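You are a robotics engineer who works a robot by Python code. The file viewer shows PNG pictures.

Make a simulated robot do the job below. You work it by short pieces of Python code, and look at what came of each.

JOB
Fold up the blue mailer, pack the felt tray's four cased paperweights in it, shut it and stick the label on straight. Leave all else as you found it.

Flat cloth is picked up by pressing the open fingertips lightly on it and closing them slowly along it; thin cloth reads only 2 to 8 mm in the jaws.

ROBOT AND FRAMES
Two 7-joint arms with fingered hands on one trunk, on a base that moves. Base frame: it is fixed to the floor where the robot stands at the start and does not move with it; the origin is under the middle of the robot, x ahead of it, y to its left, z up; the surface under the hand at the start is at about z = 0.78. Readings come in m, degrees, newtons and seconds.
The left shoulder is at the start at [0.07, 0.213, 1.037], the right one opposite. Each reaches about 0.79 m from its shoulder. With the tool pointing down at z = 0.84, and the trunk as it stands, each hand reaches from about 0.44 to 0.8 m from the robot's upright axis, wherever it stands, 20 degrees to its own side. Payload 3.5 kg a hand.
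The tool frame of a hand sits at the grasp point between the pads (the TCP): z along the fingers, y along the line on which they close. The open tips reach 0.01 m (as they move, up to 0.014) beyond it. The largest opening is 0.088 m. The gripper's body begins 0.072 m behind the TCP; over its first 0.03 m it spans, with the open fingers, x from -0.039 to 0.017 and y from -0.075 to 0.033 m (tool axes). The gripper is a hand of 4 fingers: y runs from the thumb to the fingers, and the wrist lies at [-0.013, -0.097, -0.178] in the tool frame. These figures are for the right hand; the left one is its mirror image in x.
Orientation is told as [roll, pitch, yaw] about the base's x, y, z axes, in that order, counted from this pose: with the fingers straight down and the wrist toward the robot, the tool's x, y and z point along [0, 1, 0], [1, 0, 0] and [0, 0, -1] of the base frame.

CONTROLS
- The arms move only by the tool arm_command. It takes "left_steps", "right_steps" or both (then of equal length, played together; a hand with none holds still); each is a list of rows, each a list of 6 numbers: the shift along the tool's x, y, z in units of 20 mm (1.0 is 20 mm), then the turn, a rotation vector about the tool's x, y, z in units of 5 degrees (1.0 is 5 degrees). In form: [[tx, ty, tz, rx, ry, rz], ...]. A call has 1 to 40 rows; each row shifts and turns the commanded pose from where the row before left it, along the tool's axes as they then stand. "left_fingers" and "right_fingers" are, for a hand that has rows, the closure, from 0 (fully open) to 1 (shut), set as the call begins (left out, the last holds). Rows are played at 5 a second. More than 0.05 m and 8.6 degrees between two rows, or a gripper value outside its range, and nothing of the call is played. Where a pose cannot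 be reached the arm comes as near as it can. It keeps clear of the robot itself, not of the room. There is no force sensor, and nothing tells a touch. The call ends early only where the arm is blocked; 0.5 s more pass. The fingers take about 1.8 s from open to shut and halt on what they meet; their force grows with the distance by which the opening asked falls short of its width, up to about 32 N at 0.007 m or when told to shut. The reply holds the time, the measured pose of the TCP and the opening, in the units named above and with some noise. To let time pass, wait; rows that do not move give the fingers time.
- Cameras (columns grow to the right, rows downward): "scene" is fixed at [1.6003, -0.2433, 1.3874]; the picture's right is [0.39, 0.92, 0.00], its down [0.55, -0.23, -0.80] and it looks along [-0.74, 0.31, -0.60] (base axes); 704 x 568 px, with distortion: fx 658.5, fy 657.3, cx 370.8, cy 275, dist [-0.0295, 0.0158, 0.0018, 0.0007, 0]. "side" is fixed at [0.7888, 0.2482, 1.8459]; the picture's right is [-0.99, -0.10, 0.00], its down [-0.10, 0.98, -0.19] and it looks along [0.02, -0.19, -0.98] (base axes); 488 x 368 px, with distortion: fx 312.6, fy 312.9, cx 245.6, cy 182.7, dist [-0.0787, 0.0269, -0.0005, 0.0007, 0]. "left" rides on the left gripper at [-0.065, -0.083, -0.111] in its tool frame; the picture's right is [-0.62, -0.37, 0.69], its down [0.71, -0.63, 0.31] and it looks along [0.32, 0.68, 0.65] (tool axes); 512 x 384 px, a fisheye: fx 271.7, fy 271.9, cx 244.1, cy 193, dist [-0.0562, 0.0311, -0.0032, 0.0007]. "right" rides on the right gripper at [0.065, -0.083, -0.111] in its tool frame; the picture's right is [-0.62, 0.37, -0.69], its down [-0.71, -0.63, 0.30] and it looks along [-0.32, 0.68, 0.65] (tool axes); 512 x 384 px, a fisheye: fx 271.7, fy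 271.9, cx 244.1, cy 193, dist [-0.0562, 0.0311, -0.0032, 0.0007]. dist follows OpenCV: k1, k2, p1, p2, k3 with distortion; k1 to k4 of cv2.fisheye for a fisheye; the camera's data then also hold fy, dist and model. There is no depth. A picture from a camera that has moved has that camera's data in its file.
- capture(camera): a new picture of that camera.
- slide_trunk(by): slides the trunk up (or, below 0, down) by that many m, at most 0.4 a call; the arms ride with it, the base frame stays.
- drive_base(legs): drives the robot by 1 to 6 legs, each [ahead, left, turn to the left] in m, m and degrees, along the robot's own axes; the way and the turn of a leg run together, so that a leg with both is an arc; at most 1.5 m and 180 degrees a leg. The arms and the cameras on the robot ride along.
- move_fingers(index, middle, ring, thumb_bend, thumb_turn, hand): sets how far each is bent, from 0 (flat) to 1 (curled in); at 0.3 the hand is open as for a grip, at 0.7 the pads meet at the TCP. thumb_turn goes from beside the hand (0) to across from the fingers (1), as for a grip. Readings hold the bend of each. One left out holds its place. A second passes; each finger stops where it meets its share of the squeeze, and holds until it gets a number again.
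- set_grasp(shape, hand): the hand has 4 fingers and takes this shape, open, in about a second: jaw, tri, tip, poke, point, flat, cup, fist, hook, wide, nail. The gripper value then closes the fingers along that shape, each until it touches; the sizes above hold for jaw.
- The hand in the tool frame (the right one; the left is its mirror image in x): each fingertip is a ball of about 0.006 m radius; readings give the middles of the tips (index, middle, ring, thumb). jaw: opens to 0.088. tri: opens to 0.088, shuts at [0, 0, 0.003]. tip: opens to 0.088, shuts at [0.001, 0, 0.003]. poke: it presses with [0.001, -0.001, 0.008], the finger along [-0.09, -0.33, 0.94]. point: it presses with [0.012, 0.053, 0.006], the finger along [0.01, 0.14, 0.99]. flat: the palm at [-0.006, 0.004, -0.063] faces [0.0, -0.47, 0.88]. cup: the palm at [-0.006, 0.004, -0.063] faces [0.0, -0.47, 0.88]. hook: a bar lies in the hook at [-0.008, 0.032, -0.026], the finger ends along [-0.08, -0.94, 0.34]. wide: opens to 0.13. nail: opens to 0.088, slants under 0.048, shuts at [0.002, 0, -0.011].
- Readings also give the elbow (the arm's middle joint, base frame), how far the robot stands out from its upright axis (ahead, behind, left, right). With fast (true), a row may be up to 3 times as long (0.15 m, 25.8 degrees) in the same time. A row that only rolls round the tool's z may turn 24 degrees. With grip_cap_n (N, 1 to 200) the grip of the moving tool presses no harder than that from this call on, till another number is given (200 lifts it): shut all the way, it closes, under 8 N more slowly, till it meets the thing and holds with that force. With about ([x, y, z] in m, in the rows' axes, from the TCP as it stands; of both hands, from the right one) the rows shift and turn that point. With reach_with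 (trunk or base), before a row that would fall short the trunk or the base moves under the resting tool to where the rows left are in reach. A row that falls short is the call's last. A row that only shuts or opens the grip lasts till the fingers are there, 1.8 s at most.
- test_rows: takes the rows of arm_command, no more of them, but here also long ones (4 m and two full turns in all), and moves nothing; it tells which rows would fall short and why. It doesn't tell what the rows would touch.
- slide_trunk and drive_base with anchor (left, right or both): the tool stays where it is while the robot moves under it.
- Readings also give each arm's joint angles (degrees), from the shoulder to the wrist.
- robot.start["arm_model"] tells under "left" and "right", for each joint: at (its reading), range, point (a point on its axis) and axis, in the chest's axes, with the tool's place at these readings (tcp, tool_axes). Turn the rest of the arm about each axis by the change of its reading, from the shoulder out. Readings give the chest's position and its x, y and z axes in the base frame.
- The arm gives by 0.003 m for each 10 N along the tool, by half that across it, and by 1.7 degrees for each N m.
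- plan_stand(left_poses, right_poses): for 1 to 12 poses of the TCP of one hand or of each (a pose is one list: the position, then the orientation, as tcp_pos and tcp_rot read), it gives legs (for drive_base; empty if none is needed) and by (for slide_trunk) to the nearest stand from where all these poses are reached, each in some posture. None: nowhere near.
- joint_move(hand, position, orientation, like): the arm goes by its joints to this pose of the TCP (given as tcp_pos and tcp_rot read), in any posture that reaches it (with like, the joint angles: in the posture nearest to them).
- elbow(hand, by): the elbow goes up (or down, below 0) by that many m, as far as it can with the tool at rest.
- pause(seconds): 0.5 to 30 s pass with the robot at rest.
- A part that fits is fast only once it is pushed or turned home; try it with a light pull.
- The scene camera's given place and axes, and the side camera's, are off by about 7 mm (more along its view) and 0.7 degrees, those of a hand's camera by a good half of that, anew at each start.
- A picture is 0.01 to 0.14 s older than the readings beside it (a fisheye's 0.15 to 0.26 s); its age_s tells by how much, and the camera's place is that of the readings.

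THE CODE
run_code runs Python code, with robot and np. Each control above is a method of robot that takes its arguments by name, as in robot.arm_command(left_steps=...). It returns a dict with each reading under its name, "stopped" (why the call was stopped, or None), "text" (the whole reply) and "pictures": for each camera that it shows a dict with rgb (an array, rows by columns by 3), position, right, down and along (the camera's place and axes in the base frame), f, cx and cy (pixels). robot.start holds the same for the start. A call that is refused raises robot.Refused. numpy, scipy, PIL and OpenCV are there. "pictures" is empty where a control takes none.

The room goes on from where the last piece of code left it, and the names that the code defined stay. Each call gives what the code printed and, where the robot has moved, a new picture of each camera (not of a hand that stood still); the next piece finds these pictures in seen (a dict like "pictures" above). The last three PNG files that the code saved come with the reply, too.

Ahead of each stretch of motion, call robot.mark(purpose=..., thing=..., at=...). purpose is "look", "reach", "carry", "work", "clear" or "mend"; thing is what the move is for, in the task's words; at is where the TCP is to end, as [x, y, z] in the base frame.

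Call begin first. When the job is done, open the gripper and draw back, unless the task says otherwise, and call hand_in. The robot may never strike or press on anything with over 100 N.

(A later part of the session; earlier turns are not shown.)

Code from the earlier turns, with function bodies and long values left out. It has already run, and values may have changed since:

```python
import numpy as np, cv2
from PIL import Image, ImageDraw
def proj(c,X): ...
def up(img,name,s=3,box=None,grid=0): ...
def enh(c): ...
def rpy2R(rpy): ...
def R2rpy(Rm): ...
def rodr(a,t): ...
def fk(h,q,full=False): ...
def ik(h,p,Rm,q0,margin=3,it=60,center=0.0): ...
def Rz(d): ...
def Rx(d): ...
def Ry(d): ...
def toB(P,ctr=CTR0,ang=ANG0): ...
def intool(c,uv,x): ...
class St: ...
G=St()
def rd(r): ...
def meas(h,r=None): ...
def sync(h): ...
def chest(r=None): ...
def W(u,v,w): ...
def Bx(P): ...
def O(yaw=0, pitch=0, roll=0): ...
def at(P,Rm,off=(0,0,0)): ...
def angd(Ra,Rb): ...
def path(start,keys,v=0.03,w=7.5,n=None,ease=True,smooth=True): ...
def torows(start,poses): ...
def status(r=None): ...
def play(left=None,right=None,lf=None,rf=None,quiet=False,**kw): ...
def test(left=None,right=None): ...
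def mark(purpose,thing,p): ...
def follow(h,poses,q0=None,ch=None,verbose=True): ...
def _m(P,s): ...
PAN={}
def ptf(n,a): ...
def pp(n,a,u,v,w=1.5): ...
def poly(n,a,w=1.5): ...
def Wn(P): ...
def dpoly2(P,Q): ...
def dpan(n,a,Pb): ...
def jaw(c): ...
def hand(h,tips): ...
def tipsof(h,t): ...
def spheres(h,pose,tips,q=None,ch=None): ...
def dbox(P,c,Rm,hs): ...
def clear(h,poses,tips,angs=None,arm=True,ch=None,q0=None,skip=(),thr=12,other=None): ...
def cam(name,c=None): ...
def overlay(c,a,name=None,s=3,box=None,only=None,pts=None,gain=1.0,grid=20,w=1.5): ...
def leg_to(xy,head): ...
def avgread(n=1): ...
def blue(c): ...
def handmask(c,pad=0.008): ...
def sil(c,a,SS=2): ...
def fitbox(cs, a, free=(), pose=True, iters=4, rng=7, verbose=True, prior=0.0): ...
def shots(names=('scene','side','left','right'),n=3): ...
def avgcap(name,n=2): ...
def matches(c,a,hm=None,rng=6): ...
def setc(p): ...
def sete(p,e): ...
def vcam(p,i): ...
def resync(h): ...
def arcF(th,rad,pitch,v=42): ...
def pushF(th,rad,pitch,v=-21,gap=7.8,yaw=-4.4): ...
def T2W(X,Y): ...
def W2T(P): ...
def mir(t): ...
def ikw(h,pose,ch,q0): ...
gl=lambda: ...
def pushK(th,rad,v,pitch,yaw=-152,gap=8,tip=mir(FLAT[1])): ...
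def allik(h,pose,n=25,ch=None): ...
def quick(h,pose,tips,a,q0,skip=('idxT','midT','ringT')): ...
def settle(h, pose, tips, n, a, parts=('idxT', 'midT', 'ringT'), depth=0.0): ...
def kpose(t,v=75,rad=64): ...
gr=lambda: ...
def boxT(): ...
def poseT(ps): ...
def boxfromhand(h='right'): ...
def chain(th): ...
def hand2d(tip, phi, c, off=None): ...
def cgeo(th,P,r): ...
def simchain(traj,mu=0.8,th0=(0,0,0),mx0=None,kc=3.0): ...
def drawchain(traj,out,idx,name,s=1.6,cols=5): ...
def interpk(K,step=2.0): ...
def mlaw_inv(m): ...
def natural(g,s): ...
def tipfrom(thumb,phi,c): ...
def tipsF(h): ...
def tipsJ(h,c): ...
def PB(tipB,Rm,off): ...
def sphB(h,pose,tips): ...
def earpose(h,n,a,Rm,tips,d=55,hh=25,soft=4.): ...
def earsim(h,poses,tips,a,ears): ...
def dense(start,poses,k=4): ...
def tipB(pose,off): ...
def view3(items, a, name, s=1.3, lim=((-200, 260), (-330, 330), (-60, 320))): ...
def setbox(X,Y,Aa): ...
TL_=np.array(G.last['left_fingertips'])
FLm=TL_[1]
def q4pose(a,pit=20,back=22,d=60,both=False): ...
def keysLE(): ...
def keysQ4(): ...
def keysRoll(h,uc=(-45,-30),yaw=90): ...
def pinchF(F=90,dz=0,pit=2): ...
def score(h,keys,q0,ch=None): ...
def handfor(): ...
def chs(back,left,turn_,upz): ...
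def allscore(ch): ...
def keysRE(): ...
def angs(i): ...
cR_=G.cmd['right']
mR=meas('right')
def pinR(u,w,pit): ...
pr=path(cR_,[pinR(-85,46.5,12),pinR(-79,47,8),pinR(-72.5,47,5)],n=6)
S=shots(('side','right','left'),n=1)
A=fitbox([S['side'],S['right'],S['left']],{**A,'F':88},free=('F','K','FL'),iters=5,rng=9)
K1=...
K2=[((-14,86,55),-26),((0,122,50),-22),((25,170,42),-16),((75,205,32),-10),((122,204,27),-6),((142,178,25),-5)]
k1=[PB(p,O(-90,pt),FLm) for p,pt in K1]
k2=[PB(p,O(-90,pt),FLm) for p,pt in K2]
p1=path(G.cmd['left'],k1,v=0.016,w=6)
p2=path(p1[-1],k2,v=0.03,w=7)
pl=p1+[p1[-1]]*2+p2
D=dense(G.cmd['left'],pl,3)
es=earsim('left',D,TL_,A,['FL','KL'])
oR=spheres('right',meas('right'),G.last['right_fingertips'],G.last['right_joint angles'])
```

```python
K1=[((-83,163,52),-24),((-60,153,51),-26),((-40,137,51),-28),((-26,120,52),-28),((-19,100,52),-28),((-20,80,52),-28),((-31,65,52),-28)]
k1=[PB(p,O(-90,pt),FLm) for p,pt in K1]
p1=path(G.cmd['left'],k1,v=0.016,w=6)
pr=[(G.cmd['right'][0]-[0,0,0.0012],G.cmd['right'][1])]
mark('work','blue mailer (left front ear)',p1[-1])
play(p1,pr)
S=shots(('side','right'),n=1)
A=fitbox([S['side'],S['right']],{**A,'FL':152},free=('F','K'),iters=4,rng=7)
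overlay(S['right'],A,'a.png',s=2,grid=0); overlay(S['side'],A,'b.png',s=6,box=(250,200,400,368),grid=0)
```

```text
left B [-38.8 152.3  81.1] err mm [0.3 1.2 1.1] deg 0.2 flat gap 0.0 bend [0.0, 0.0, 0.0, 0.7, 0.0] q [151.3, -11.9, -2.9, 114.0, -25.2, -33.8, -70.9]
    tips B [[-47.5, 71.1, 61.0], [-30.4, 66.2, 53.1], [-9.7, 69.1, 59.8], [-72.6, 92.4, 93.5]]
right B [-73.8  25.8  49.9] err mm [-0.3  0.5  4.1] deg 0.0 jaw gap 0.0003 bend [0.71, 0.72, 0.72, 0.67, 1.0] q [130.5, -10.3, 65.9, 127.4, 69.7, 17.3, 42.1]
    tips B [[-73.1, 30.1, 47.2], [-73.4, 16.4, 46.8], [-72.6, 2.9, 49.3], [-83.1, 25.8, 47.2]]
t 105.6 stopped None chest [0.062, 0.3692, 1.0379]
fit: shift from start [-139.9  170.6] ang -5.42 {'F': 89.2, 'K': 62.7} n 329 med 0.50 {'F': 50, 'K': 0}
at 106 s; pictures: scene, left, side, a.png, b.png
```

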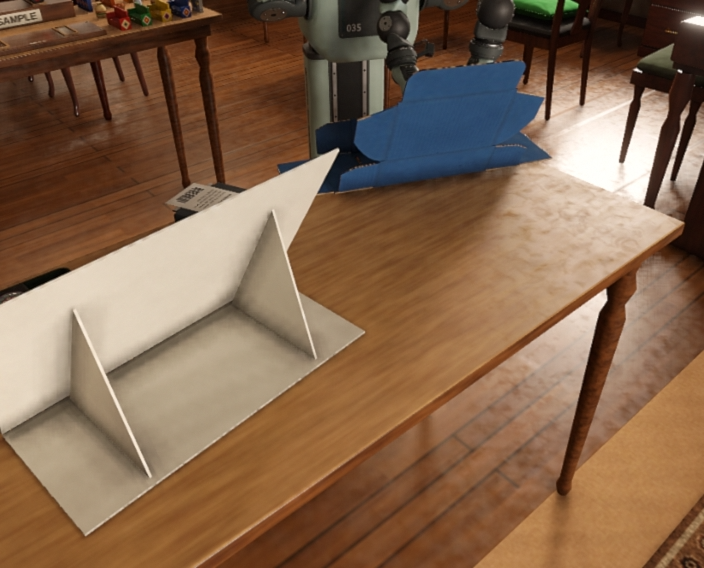

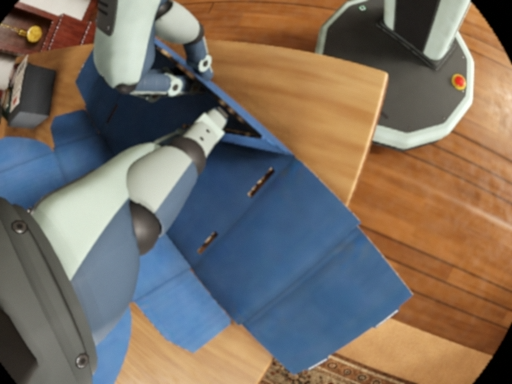

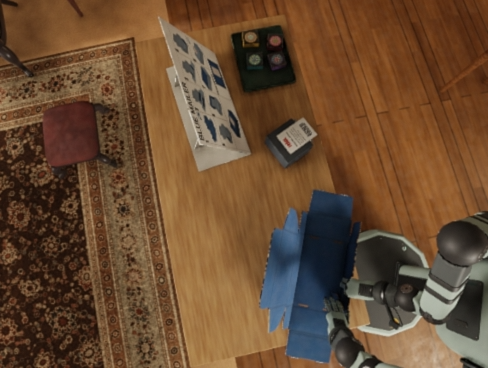

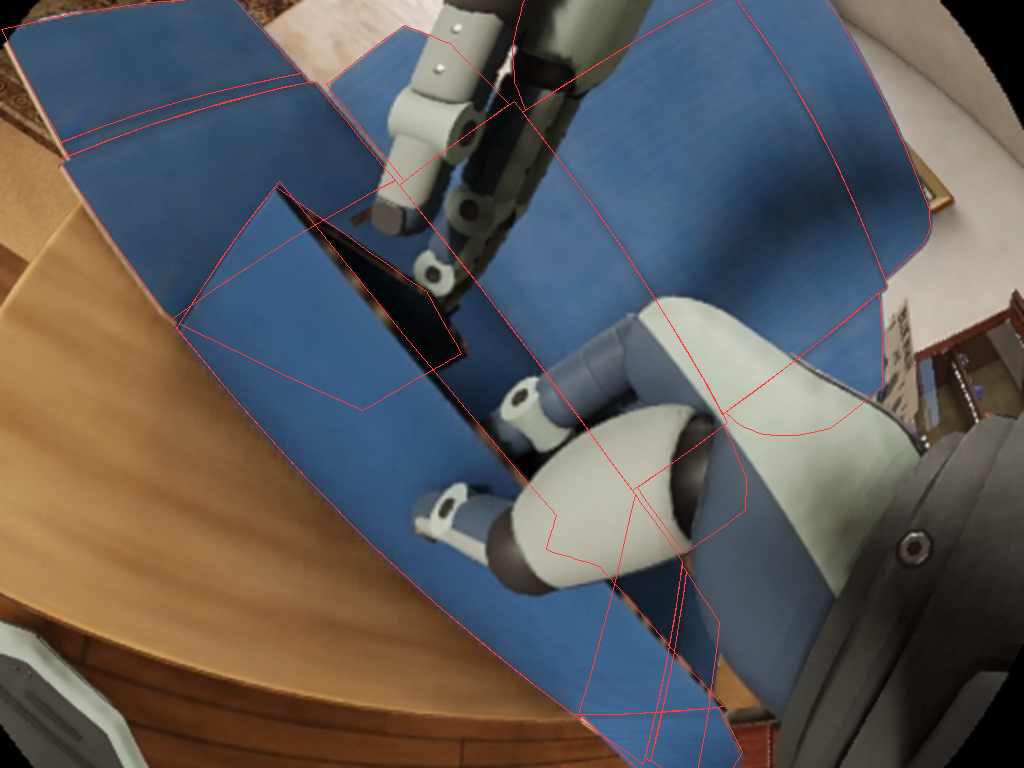

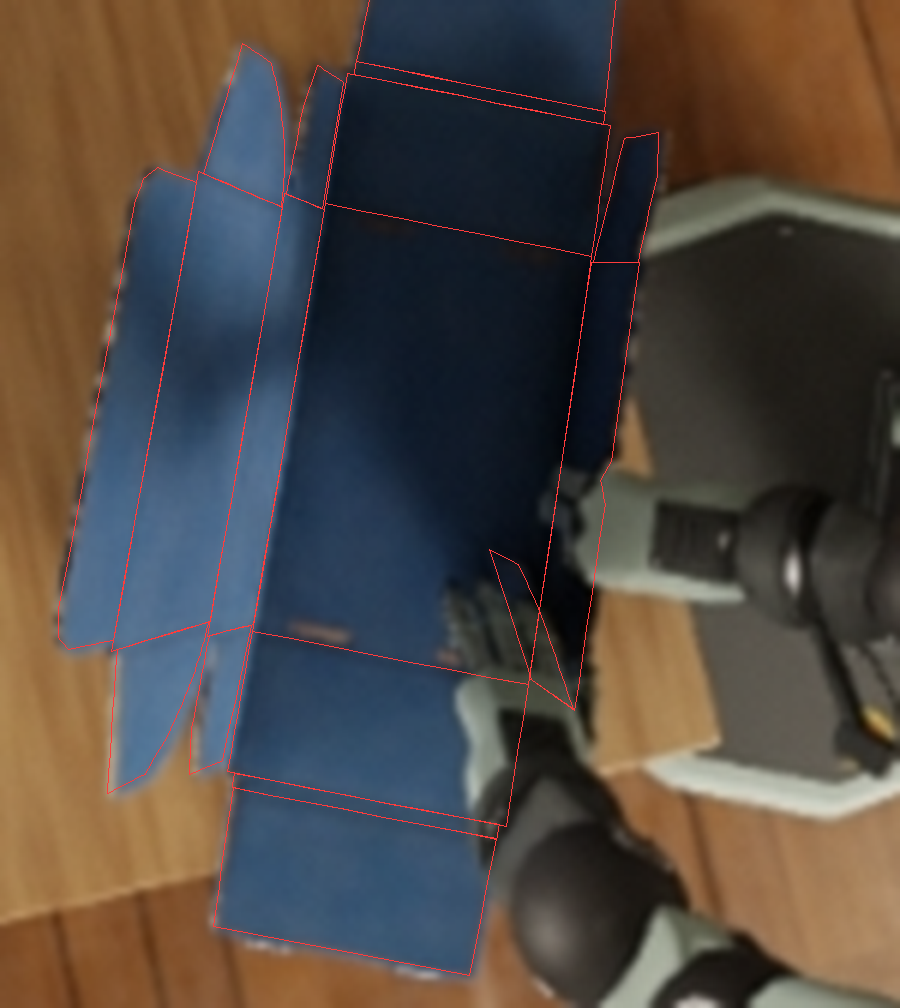

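```python
K2=[((-14,86,52),-26),((0,122,49),-22),((25,170,42),-16),((75,203,31),-9),((120,202,24),-5),((134,178,21),-4)]
K3=[((122,166,20),-6),((97,163,22),-10),((74,153,30),-15),((52,137,39),-18),((38,120,43),-18),((31,100,42),-18)]
K4=[((31,81,37),-19),((43,63,29),-20)]
mk=lambda K:[PB(p,O(-90,pt),FLm) for p,pt in K]
p2=path(G.cmd['left'],mk(K2),v=0.03,w=7); p3=path(p2[-1],mk(K3),v=0.017,w=6); p4=path(p3[-1],mk(K4),v=0.014)
pl=p2+p3+p4; print(len(p2),len(p3),len(p4))
def earsim2(h,poses,tips,a,ears,mx0):
    b=dict(a)
    for n,m in mx0.items(): b[n]=0.56*(m-13)
    return earsim(h,poses,tips,b,ears)
D=dense(G.cmd['left'],pl,3); es=earsim2('left',D[6:],TL_,A,['FL','KL'],{'FL':152}); es=[es[0]]*6+es
for i in range(2,len(D),3): print(i//3,np.round(tipB(D[i],FLm)),es[i][0]['FL'],es[i][0]['KL'],es[i][1])
clear('left',pl,TL_,lambda i:es[3*i+2][0],other=oR)
test(pl)
```

```text
10 10 4
0 [-14.  86.  52.] 93.34 -2 {'FL': ('midT', 75, 46)}
1 [ -5. 109.  50.] 93.34 -2 {'FL': ('midT', 75, 46)}
2 [  5. 133.  48.] 77.84 -2 {}
3 [ 17. 159.  44.] 77.84 -2 {}
4 [ 34. 179.  40.] 77.84 -2 {}
5 [ 59. 198.  34.] 77.84 -2 {}
6 [ 87. 204.  29.] 77.84 -2 {}
7 [115. 203.  25.] 77.84 -2 {}
8 [128. 192.  22.] 77.84 -2 {}
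9 [134. 178.  21.] 77.84 -2 {}
10 [124. 167.  20.] 77.84 0.5 {'KL': ('idx', 76, 48)}
11 [110. 164.  20.] 77.84 11.5 {'KL': ('idx', 73, 42)}
12 [ 96. 163.  22.] 77.84 22.5 {'KL': ('idx', 73, 38)}
13 [ 83. 158.  27.] 77.84 34.0 {'KL': ('idxT', 55, 21)}
14 [ 70. 151.  32.] 77.84 49.5 {'KL': ('idxT', 57, 20)}
15 [ 58. 142.  37.] 77.84 64.0 {'KL': ('idxT', 62, 20)}
16 [ 46. 131.  41.] 77.84 79.0 {'KL': ('midT', 47, 21)}
17 [ 37. 119.  43.] 77.84 94.0 {'KL': ('midT', 53, 18)}
18 [ 33. 107.  43.] 77.84 104.5 {'KL': ('midT', 58, 16)}
19 [ 31. 100.  42.] 77.84 111.0 {'KL': ('midT', 60, 14)}
20 [30. 89. 39.] 77.84 121.5 {'KL': ('ringT', 48, 27)}
21 [31. 79. 36.] 77.84 133.0 {'KL': ('ringT', 51, 24)}
22 [37. 69. 32.] 77.84 146.0 {'KL': ('ringT', 53, 23)}
23 [43. 63. 29.] 77.84 155.0 {'KL': ('ringT', 53, 23)}
left clear: FL/midT -6@1, FL/mid -5@1, FL/idxT -4@1, FL/idx -1@1, KL/idxT 0@13, KL/ringT 0@20, KL/idx 0@13, KL/midT 0@16, KL/mid 4@16, KL/ring 4@23, FL/thT 6@20, FL/th 10@20
   q end [135.   3.   4.  96. -15. -38. -78.] min margin [ 22.  17. 135.  33.  51.  51.  83.]
every row is in reach
left fingertips at the last pose, as now bent (base frame): [[0.552, 0.387, 0.818], [0.569, 0.379, 0.811], [0.589, 0.382, 0.817], [0.529, 0.415, 0.847]]
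at 106 s; pictures: scene, side
```

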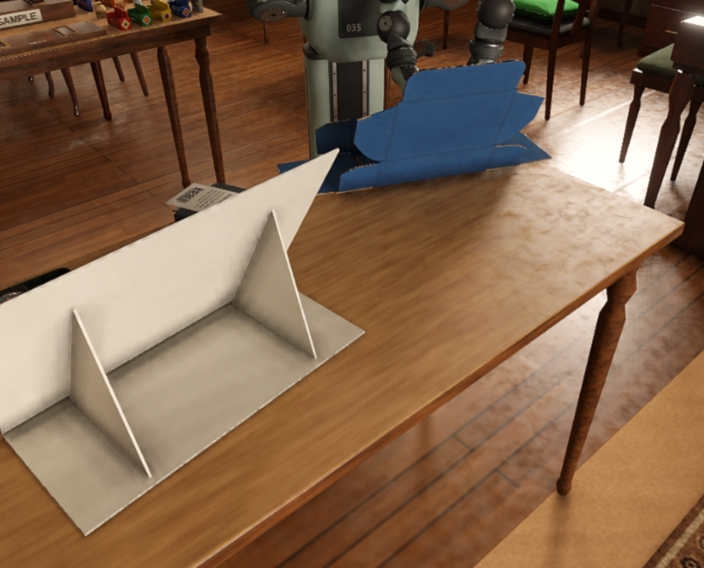

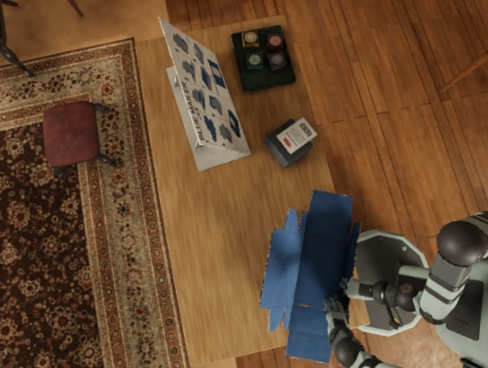

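```python
K3=[((122,166,20),-6),((97,163,22),-10),((74,153,30),-15),((52,137,39),-19),((39,120,43),-22),((32,100,42),-23)]
p3=path(p2[-1],mk(K3),v=0.017,w=6)
mark('work','blue mailer (left back ear)',p3[-1])
play(p2+p3)
S=shots(('side','right','left'),n=1)
A=fitbox([S['side'],S['right']],{**A,'FL':80,'KL':108},free=('F','K'),iters=4,rng=9)
overlay(S['right'],A,'a.png',s=2,grid=0); overlay(S['left'],A,'b.png',s=2,grid=0)
```

```text
left B [ 25.3 189.6  63.2] err mm [1.4 1.3 0.8] deg 0.2 flat gap 0.0 bend [0.01, 0.01, 0.01, 0.7, 0.0] q [139.7, -3.2, -8.7, 98.9, -28.6, -38.7, -75.2]
    tips B [[15.1, 109.5, 48.9], [33.8, 102.2, 44.0], [53.0, 109.0, 47.3], [-8.9, 131.2, 80.8]]
right B [-73.7  27.8  50.2] err mm [-1.   1.8  4.4] deg 0.0 jaw gap 0.0003 bend [0.71, 0.72, 0.72, 0.67, 1.0] q [130.5, -10.3, 65.9, 127.5, 69.8, 17.3, 42.2]
    tips B [[-73.0, 32.2, 47.5], [-73.3, 18.4, 47.1], [-72.3, 6.3, 50.5], [-83.0, 27.8, 47.5]]
t 110.3 stopped None chest [0.0624, 0.3693, 1.0379]
fit: shift from start [-140.1  169.3] ang -5.23 {'F': 88.7, 'K': 73.6} n 285 med 0.47 {'F': 56, 'K': 1}
at 110 s; pictures: scene, left, side, a.png, b.png
```

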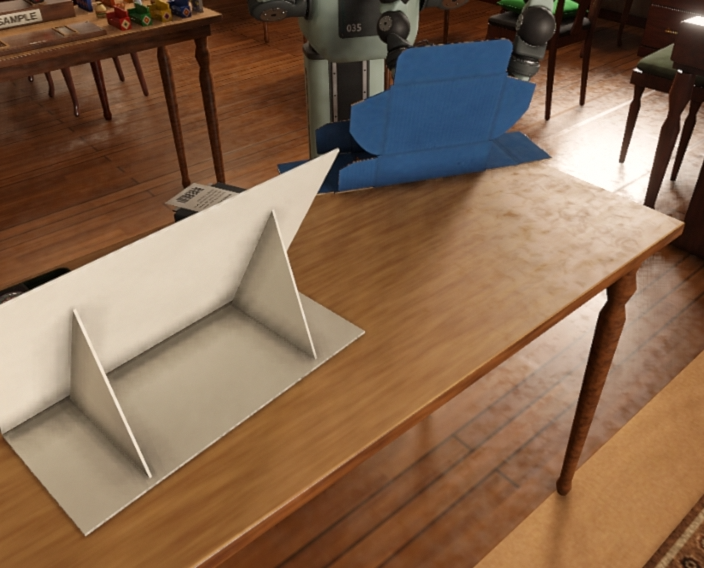

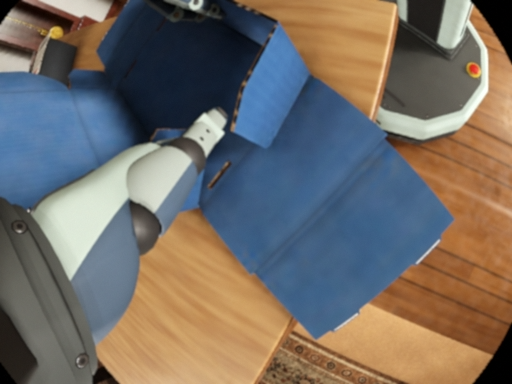

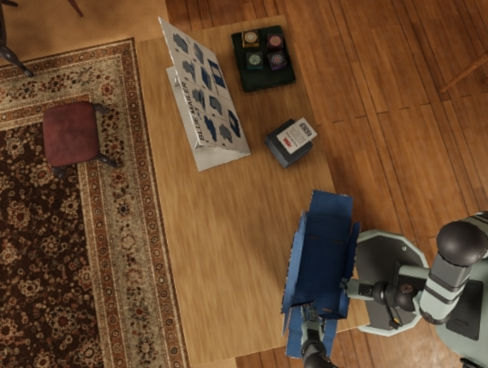

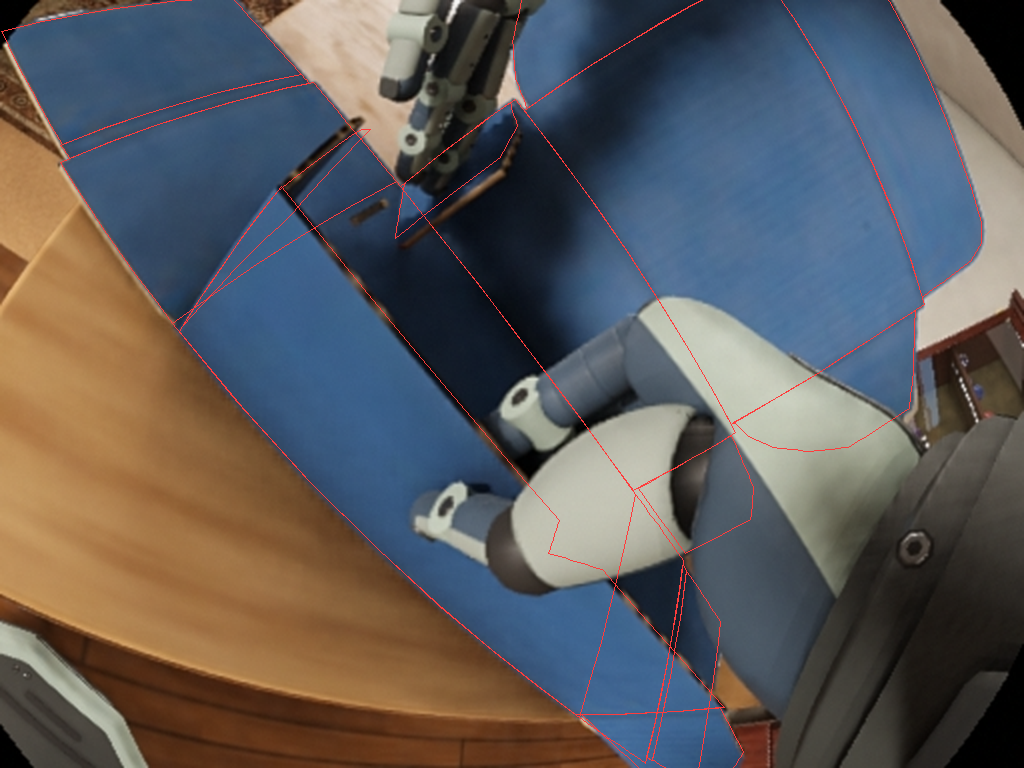

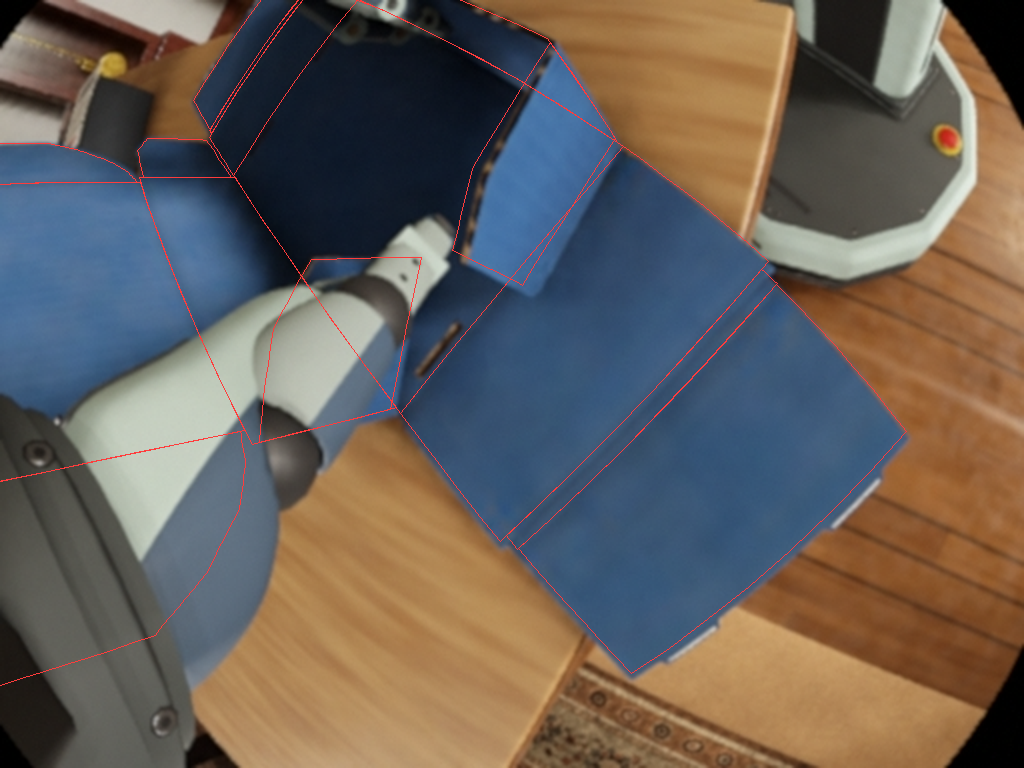

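```python
A.update(FL=75,KL=118)
for e in [118,135,155]:
    b={**A,'K':72,'KL':e}; ps,c=earpose('left','KL',b,O(-90,-23),TL_,56,26); print(e,np.round(tipB(ps,FLm)),c)
K4=[((29,82,37),-23),((33,70,33),-23),((43,62,30),-23)]
p4=path(G.cmd['left'],mk(K4),v=0.014)
K5=[((28,88,38),-22),((27,125,50),-18),((29,147,72),-6),((31,135,102),10),((32,110,104),20)]
p5=path(p4[-1],mk(K5),v=0.028,w=7); pl=p4+[p4[-1]]*3+p5; print(len(p4),len(p5))
D=dense(G.cmd['left'],pl,3); es=earsim('left',D,TL_,{**A,'K':70,'KL':75},['FL','KL'])
for i in range(2,len(D),3): print(i//3,np.round(tipB(D[i],FLm)),es[i][0]['FL'],es[i][0]['KL'],es[i][1])
clear('left',pl,TL_,lambda i:es[3*i+2][0],other=oR)
test(pl)
```

```text
118 [23. 92. 38.] ('ringT', 49, 30)
135 [26. 76. 34.] ('ringT', 53, 27)
155 [38. 62. 29.] ('ringT', 55, 26)
4 9
0 [29. 90. 39.] 75 123.5 {'KL': ('ringT', 46, 32)}
1 [30. 78. 36.] 75 136.0 {'KL': ('ringT', 50, 29)}
2 [36. 67. 32.] 75 149.0 {'KL': ('ringT', 53, 27)}
3 [43. 62. 30.] 75 158.5 {'KL': ('ringT', 53, 28)}
4 [43. 62. 30.] 75 158.5 {'KL': ('ringT', 53, 28)}
5 [43. 62. 30.] 75 158.5 {'KL': ('ringT', 53, 28)}
6 [43. 62. 30.] 75 158.5 {'KL': ('ringT', 53, 28)}
7 [29. 82. 37.] 75 131.5 {'KL': ('ringT', 48, 29)}
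8 [ 27. 107.  44.] 75 104.0 {'KL': ('midT', 61, 23)}
9 [ 27. 129.  53.] 75 84.5 {'KL': ('midT', 65, 31)}
10 [ 29. 144.  65.] 75 81.5 {}
11 [ 29. 146.  79.] 75 81.5 {}
12 [ 30. 141.  93.] 75 81.5 {}
13 [ 31. 133. 104.] 75 81.5 {}
14 [ 32. 120. 105.] 75 81.5 {}
15 [ 32. 110. 104.] 75 81.5 {}
left clear: KL/midT 0@8, KL/ringT 0@3, KL/ring 4@3, KL/mid 5@9, FL/idxT 10@9, FL/thT 10@0, KL/idxT 10@9, FL/idx 11@9, FL/th 12@0
   q end [126.  40.  10.  92. -34. -49. -88.] min margin [ 29.  20. 137.  43.  50.  64.  80.]
every row is in reach
left fingertips at the last pose, as now bent (base frame): [[0.545, 0.438, 0.883], [0.563, 0.427, 0.885], [0.582, 0.433, 0.883], [0.524, 0.477, 0.892]]
at 110 s; pictures: scene, side
```

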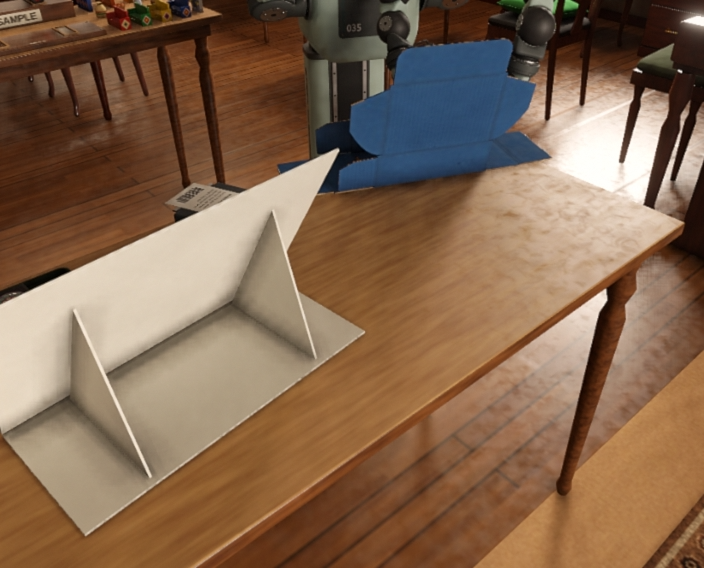

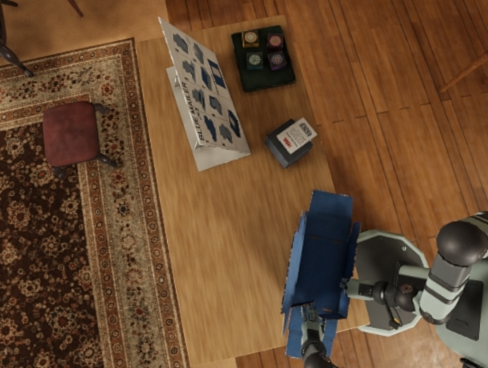

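```python
mark('work','blue mailer (left back ear)',p4[-1])
play(p4+[p4[-1]]*1,quiet=True)
mark('reach','blue mailer (hold the left ears down)',p5[-1])
play(p5)
S=shots(('side','right','left'),n=1)
A=fitbox([S['side'],S['right'],S['left']],{**A,'K':68,'FL':75,'KL':78},free=('F','K'),iters=4,rng=9)
overlay(S['right'],A,'a.png',s=2,grid=0); overlay(S['left'],A,'b.png',s=2,grid=0)
```

```text
left B [ 26.4 191.2  59.9] err mm [2.5 2.7 1.2] deg 0.3 flat gap 0.0 bend [0.0, 0.0, 0.0, 0.7, 0.0] q [126.1, 32.7, -0.1, 89.8, -50.1, -45.2, -79.5]
    tips B [[16.9, 123.2, 105.1], [35.4, 113.0, 106.2], [54.8, 120.7, 106.7], [-7.7, 160.2, 112.5]]
right B [-74.1  29.3  50.1] err mm [-0.9  1.8  4.3] deg 0.0 jaw gap 0.0003 bend [0.71, 0.72, 0.72, 0.67, 1.0] q [130.5, -10.2, 65.9, 127.6, 69.8, 17.3, 42.3]
    tips B [[-73.3, 33.7, 47.4], [-73.7, 19.9, 47.0], [-72.8, 7.8, 50.4], [-83.4, 29.4, 47.4]]
t 114.2 stopped None chest [0.0628, 0.3706, 1.0365]
fit: shift from start [-139.   170.8] ang -5.34 {'F': 88.6, 'K': 60.9} n 436 med 0.47 {'F': 55, 'K': 5}
at 114 s; pictures: scene, left, side, a.png, b.png
```

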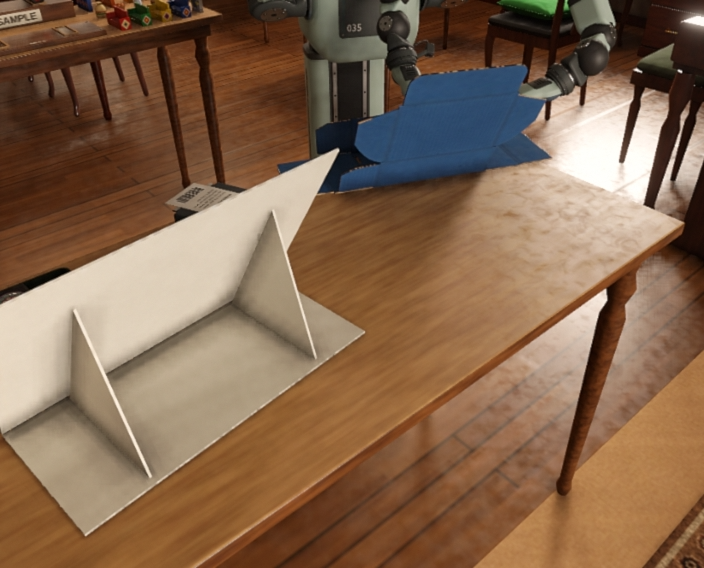

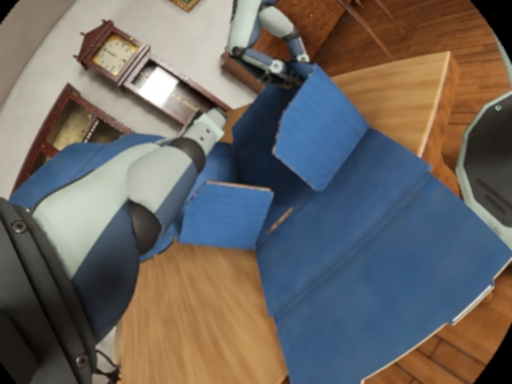

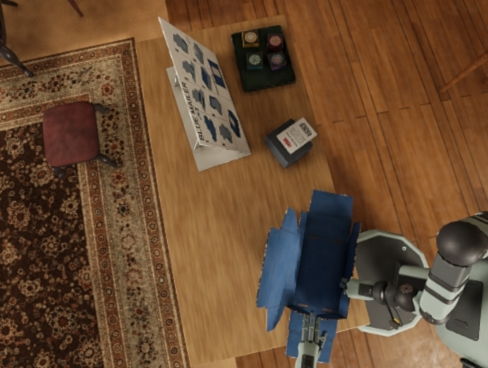

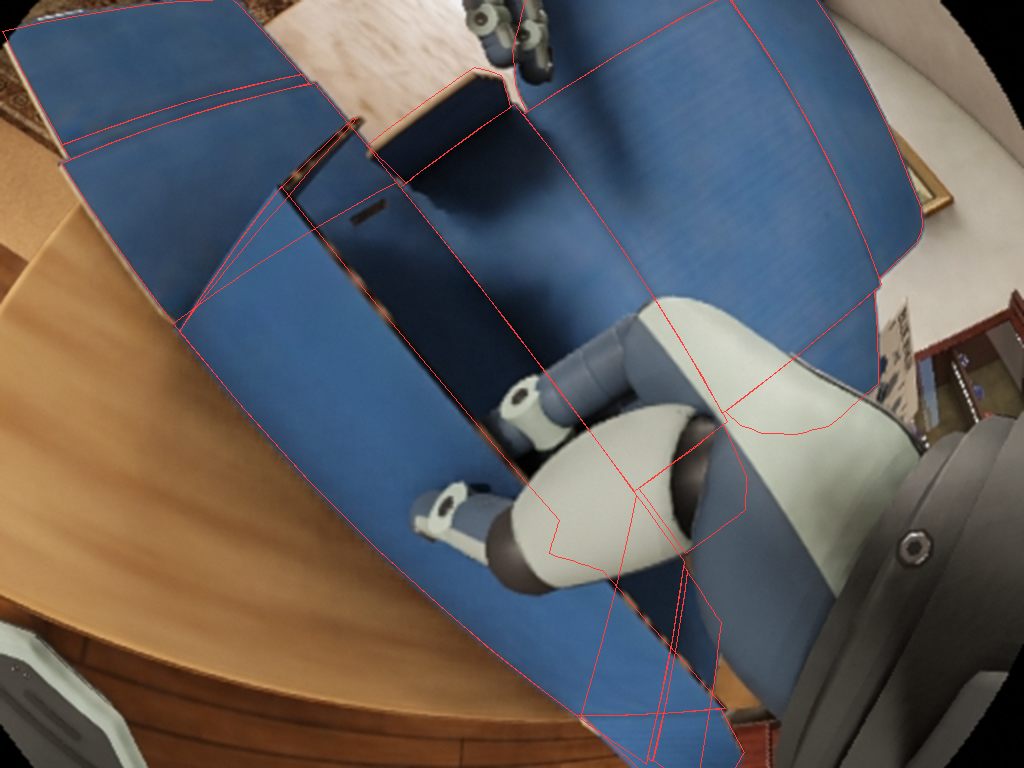

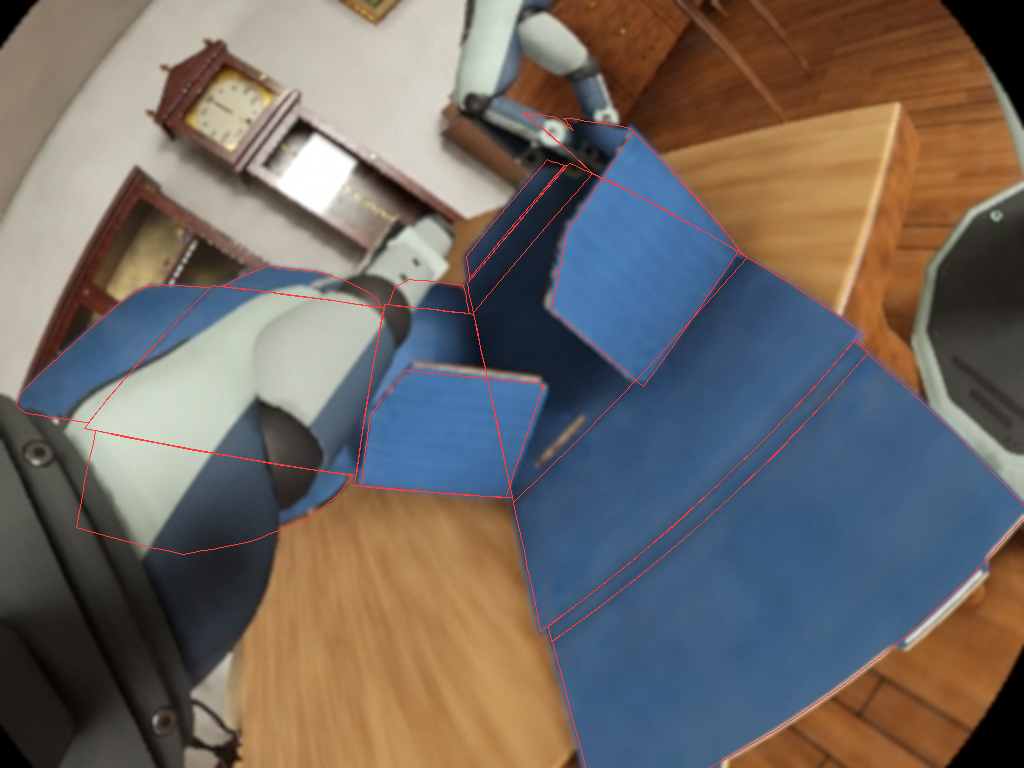

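```python
resync('left'); A.update(KL=81,FL=75,F=89.5)
TL_=np.array(G.last['left_fingertips']); FLm=TL_[1]
ks=[]
for K_,e in [(61,81),(68,81),(76,81),(83,81),(90,81)]:
    b={**A,'K':K_,'KL':e}; ps,n1,g2,n2=q4pose(b,pit=20,back=24,d=59.5,both=K_==90); ks.append(ps); print(K_,e,np.round(tipB(ps,FLm),1),n1,round(g2,1),n2)
P,r,N=sphB('left',ks[-1],TL_); print('thumb-FL',(dpan('FL',b,P)-r)[np.isin(N,['th','thT','thb'])].min())
vv=tipB(ks[0],FLm)[1]
def q4(u,v,w): return PB((u,v,w),O(-90,20),FLm)
kk=[q4(tipB(ks[0],FLm)[0],vv,tipB(ks[0],FLm)[2]+4)]+[(p[0]-[0,0,0.001*z],p[1]) for p,z in zip(ks[1:],(1,1.5,2,3))]
pq=path(G.cmd['left'],kk,v=0.008); print(len(pq)); print(np.round([tipB(p,FLm) for p in pq]))
clear('left',pq,TL_,None,other=oR); test(pq)
```

```text
61 81 [ 36.5 100.9  88. ] ring 30.0 thT
68 81 [ 26.5 100.9  84.8] ring 24.7 thT
76 81 [ 15.7 100.9  79.8] ring 18.4 idx
83 81 [  6.9 100.9  74.4] ring 9.5 idx
90 81 [ -0.4 100.9  68.4] ring 0.9 idx
thumb-FL 16.586792960975515
9
[[ 36. 105. 100.]
 [ 36. 101.  94.]
 [ 35. 101.  89.]
 [ 27. 101.  84.]
 [ 20. 101.  81.]
 [ 13. 101.  77.]
 [  7. 101.  72.]
 [  2. 101.  68.]
 [ -0. 101.  65.]]
left clear: free
   q end [124.  34.  -0.  98. -44. -40. -91.] min margin [ 46.  56. 144.  46.  35.  70.  81.]
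every row is in reach
left fingertips at the last pose, as now bent (base frame): [[0.508, 0.43, 0.844], [0.526, 0.42, 0.845], [0.546, 0.425, 0.846], [0.488, 0.47, 0.851]]
at 114 s; pictures: scene, side
```

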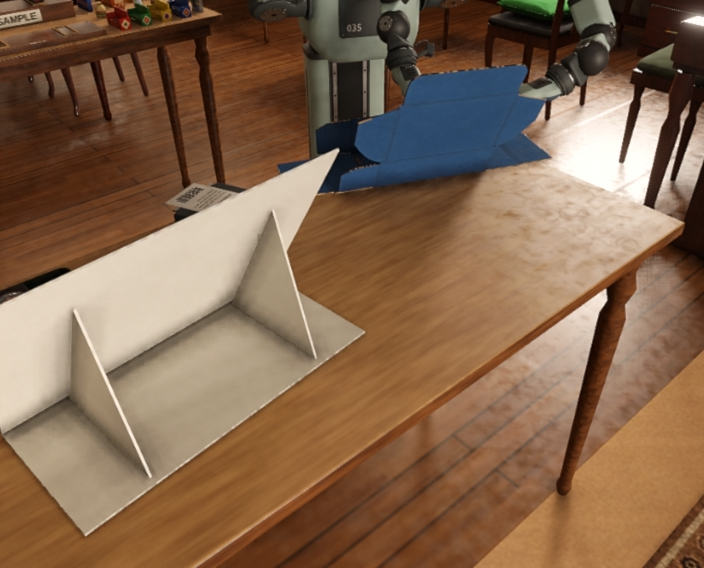

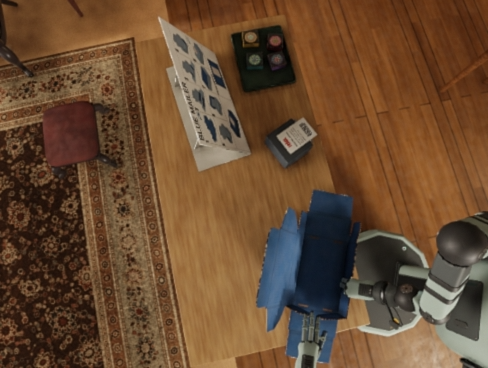

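```python
mark('work','blue mailer (hold both long walls upright)',pq[-1])
play(pq)
S=shots(('side','right','left'),n=1)
A=fitbox([S['side'],S['right'],S['left']],{**A,'K':88},free=('F','K','T'),iters=5,rng=11)
overlay(S['right'],A,'a.png',s=2,grid=0); overlay(S['left'],A,'b.png',s=2,grid=0)
```

```text
left B [-10.9 177.7  19.8] err mm [-1.5 -1.5  0.6] deg 0.2 flat gap 0.0 bend [0.0, 0.0, 0.0, 0.7, 0.0] q [124.5, 31.9, -3.3, 98.6, -48.0, -38.4, -89.2]
    tips B [[-19.9, 108.9, 65.5], [-2.1, 99.6, 66.3], [17.4, 107.2, 66.7], [-44.9, 147.1, 72.6]]
right B [-74.3  27.3  50. ] err mm [-0.9  1.9  4.2] deg 0.0 jaw gap 0.0003 bend [0.71, 0.72, 0.72, 0.67, 1.0] q [130.5, -10.3, 65.8, 127.5, 69.8, 17.4, 42.3]
    tips B [[-73.5, 31.7, 47.3], [-73.4, 18.4, 47.5], [-73.0, 3.1, 49.9], [-83.6, 27.4, 47.3]]
t 116.5 stopped None chest [0.0628, 0.3707, 1.0369]
fit: shift from start [-138.9  170.8] ang -5.31 {'F': 89.5, 'K': 62.7, 'T': 0.2} n 386 med 0.49 {'F': 55, 'K': 3, 'T': 2}
at 116 s; pictures: scene, left, side, a.png, b.png
```

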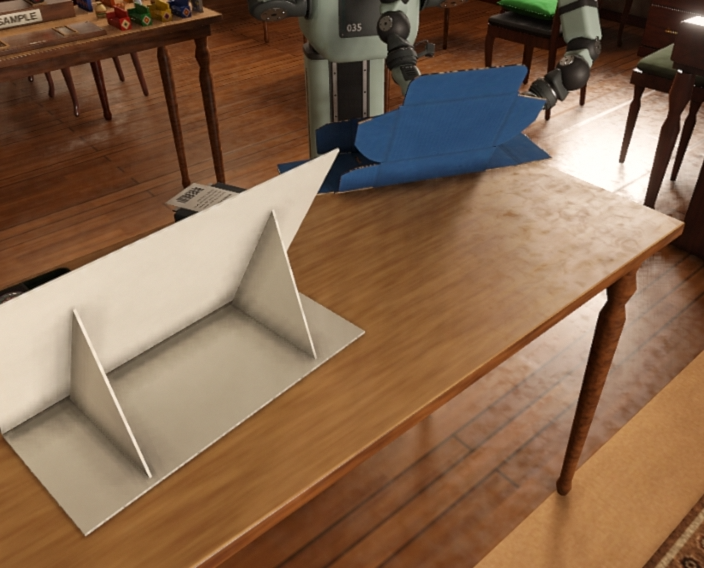

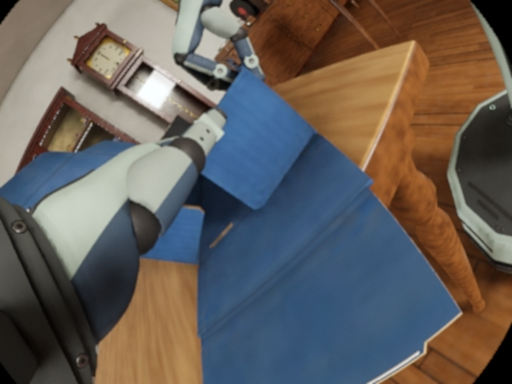

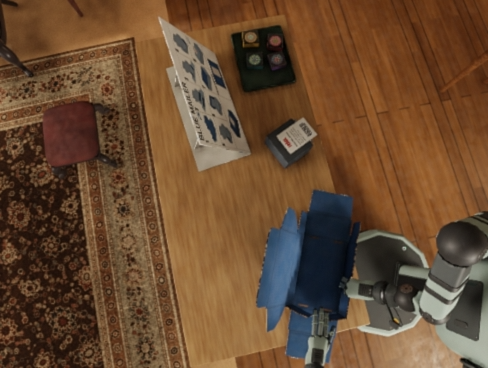

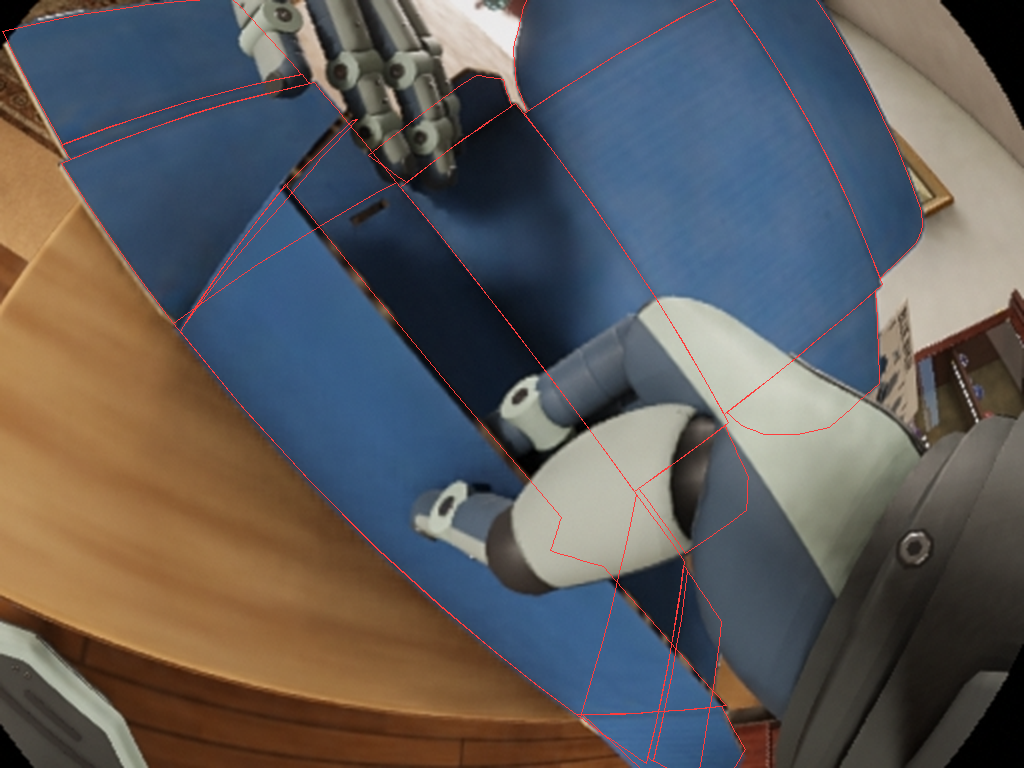

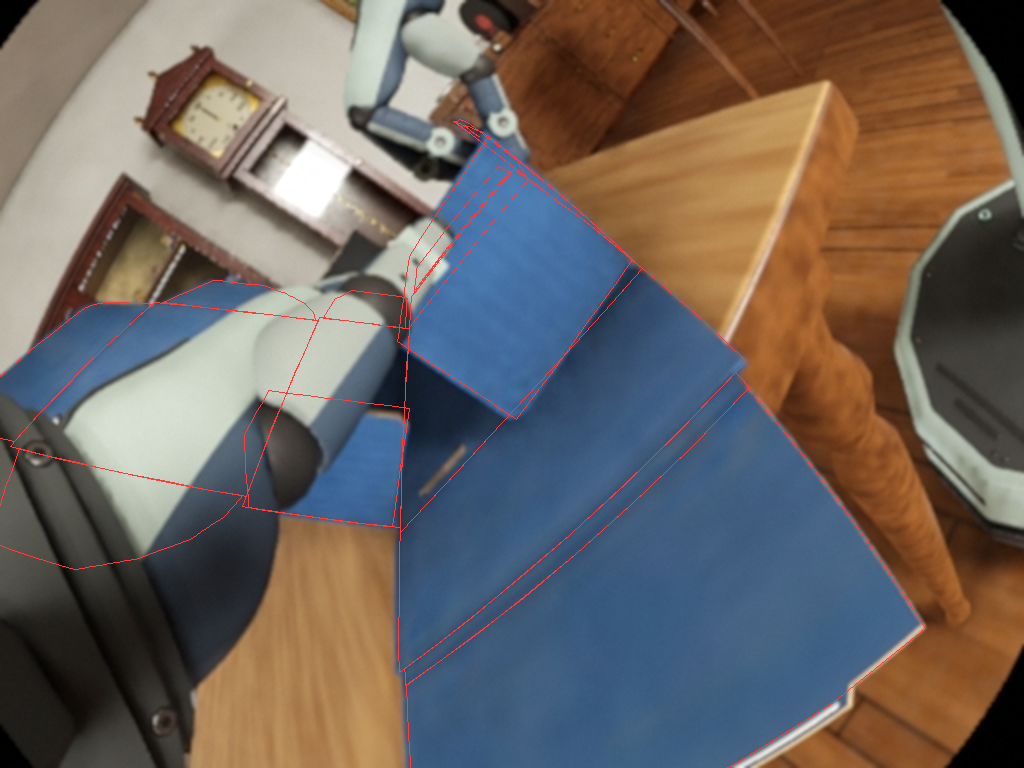

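```python
S=shots(('right','left','side'),n=3)
A.update(KL=76,FL=74)
A=fitbox([S['side'],S['right'],S['left']],{**A,'T':0},free=('F','K'),iters=3,rng=5)
P,r,N=spheres('left',meas('left'),G.last['left_fingertips'])
k=np.isin(N,['idx','idxT','mid','midT','ring','ringT','thT'])
c=S['right']; box=(110,0,280,110); s=8
im=overlay(c,A,None,s=s,box=box,only=['FL','KL'],gain=1.3,grid=0); d=ImageDraw.Draw(im)
for p,rr,n in zip(P[k],r[k],N[k]):
    if n.startswith('idx') or n.endswith('T'):
        x,y=(proj(c,p)[0]-box[:2]+.5)*s; R_=c['f']*rr/np.linalg.norm(p-c['position'])*s; d.ellipse([x-R_,y-R_,x+R_,y+R_],outline=(0,255,0))
im.save('a.png'); up(np.clip(c['rgb']*1.3,0,255).astype(np.uint8),'b.png',s,box)
Pb,rb,_=sphB('left',meas('left'),G.last['left_fingertips']); 
for n in ['FL','KL']: g=dpan(n,A,Pb)-rb; print(n,g.min(),N[g.argmin()])
print(np.round(Bx(c['position'])))
```

```text
fit: shift from start [-138.9  170.8] ang -5.30 {'F': 89.5, 'K': 62.9} n 384 med 0.50 {'F': 55, 'K': 3}
FL -1.5401979690826417 idx
KL 7.950249344164088 ring
[-167.   85.  153.]
at 116 s; pictures: a.png, b.png
```

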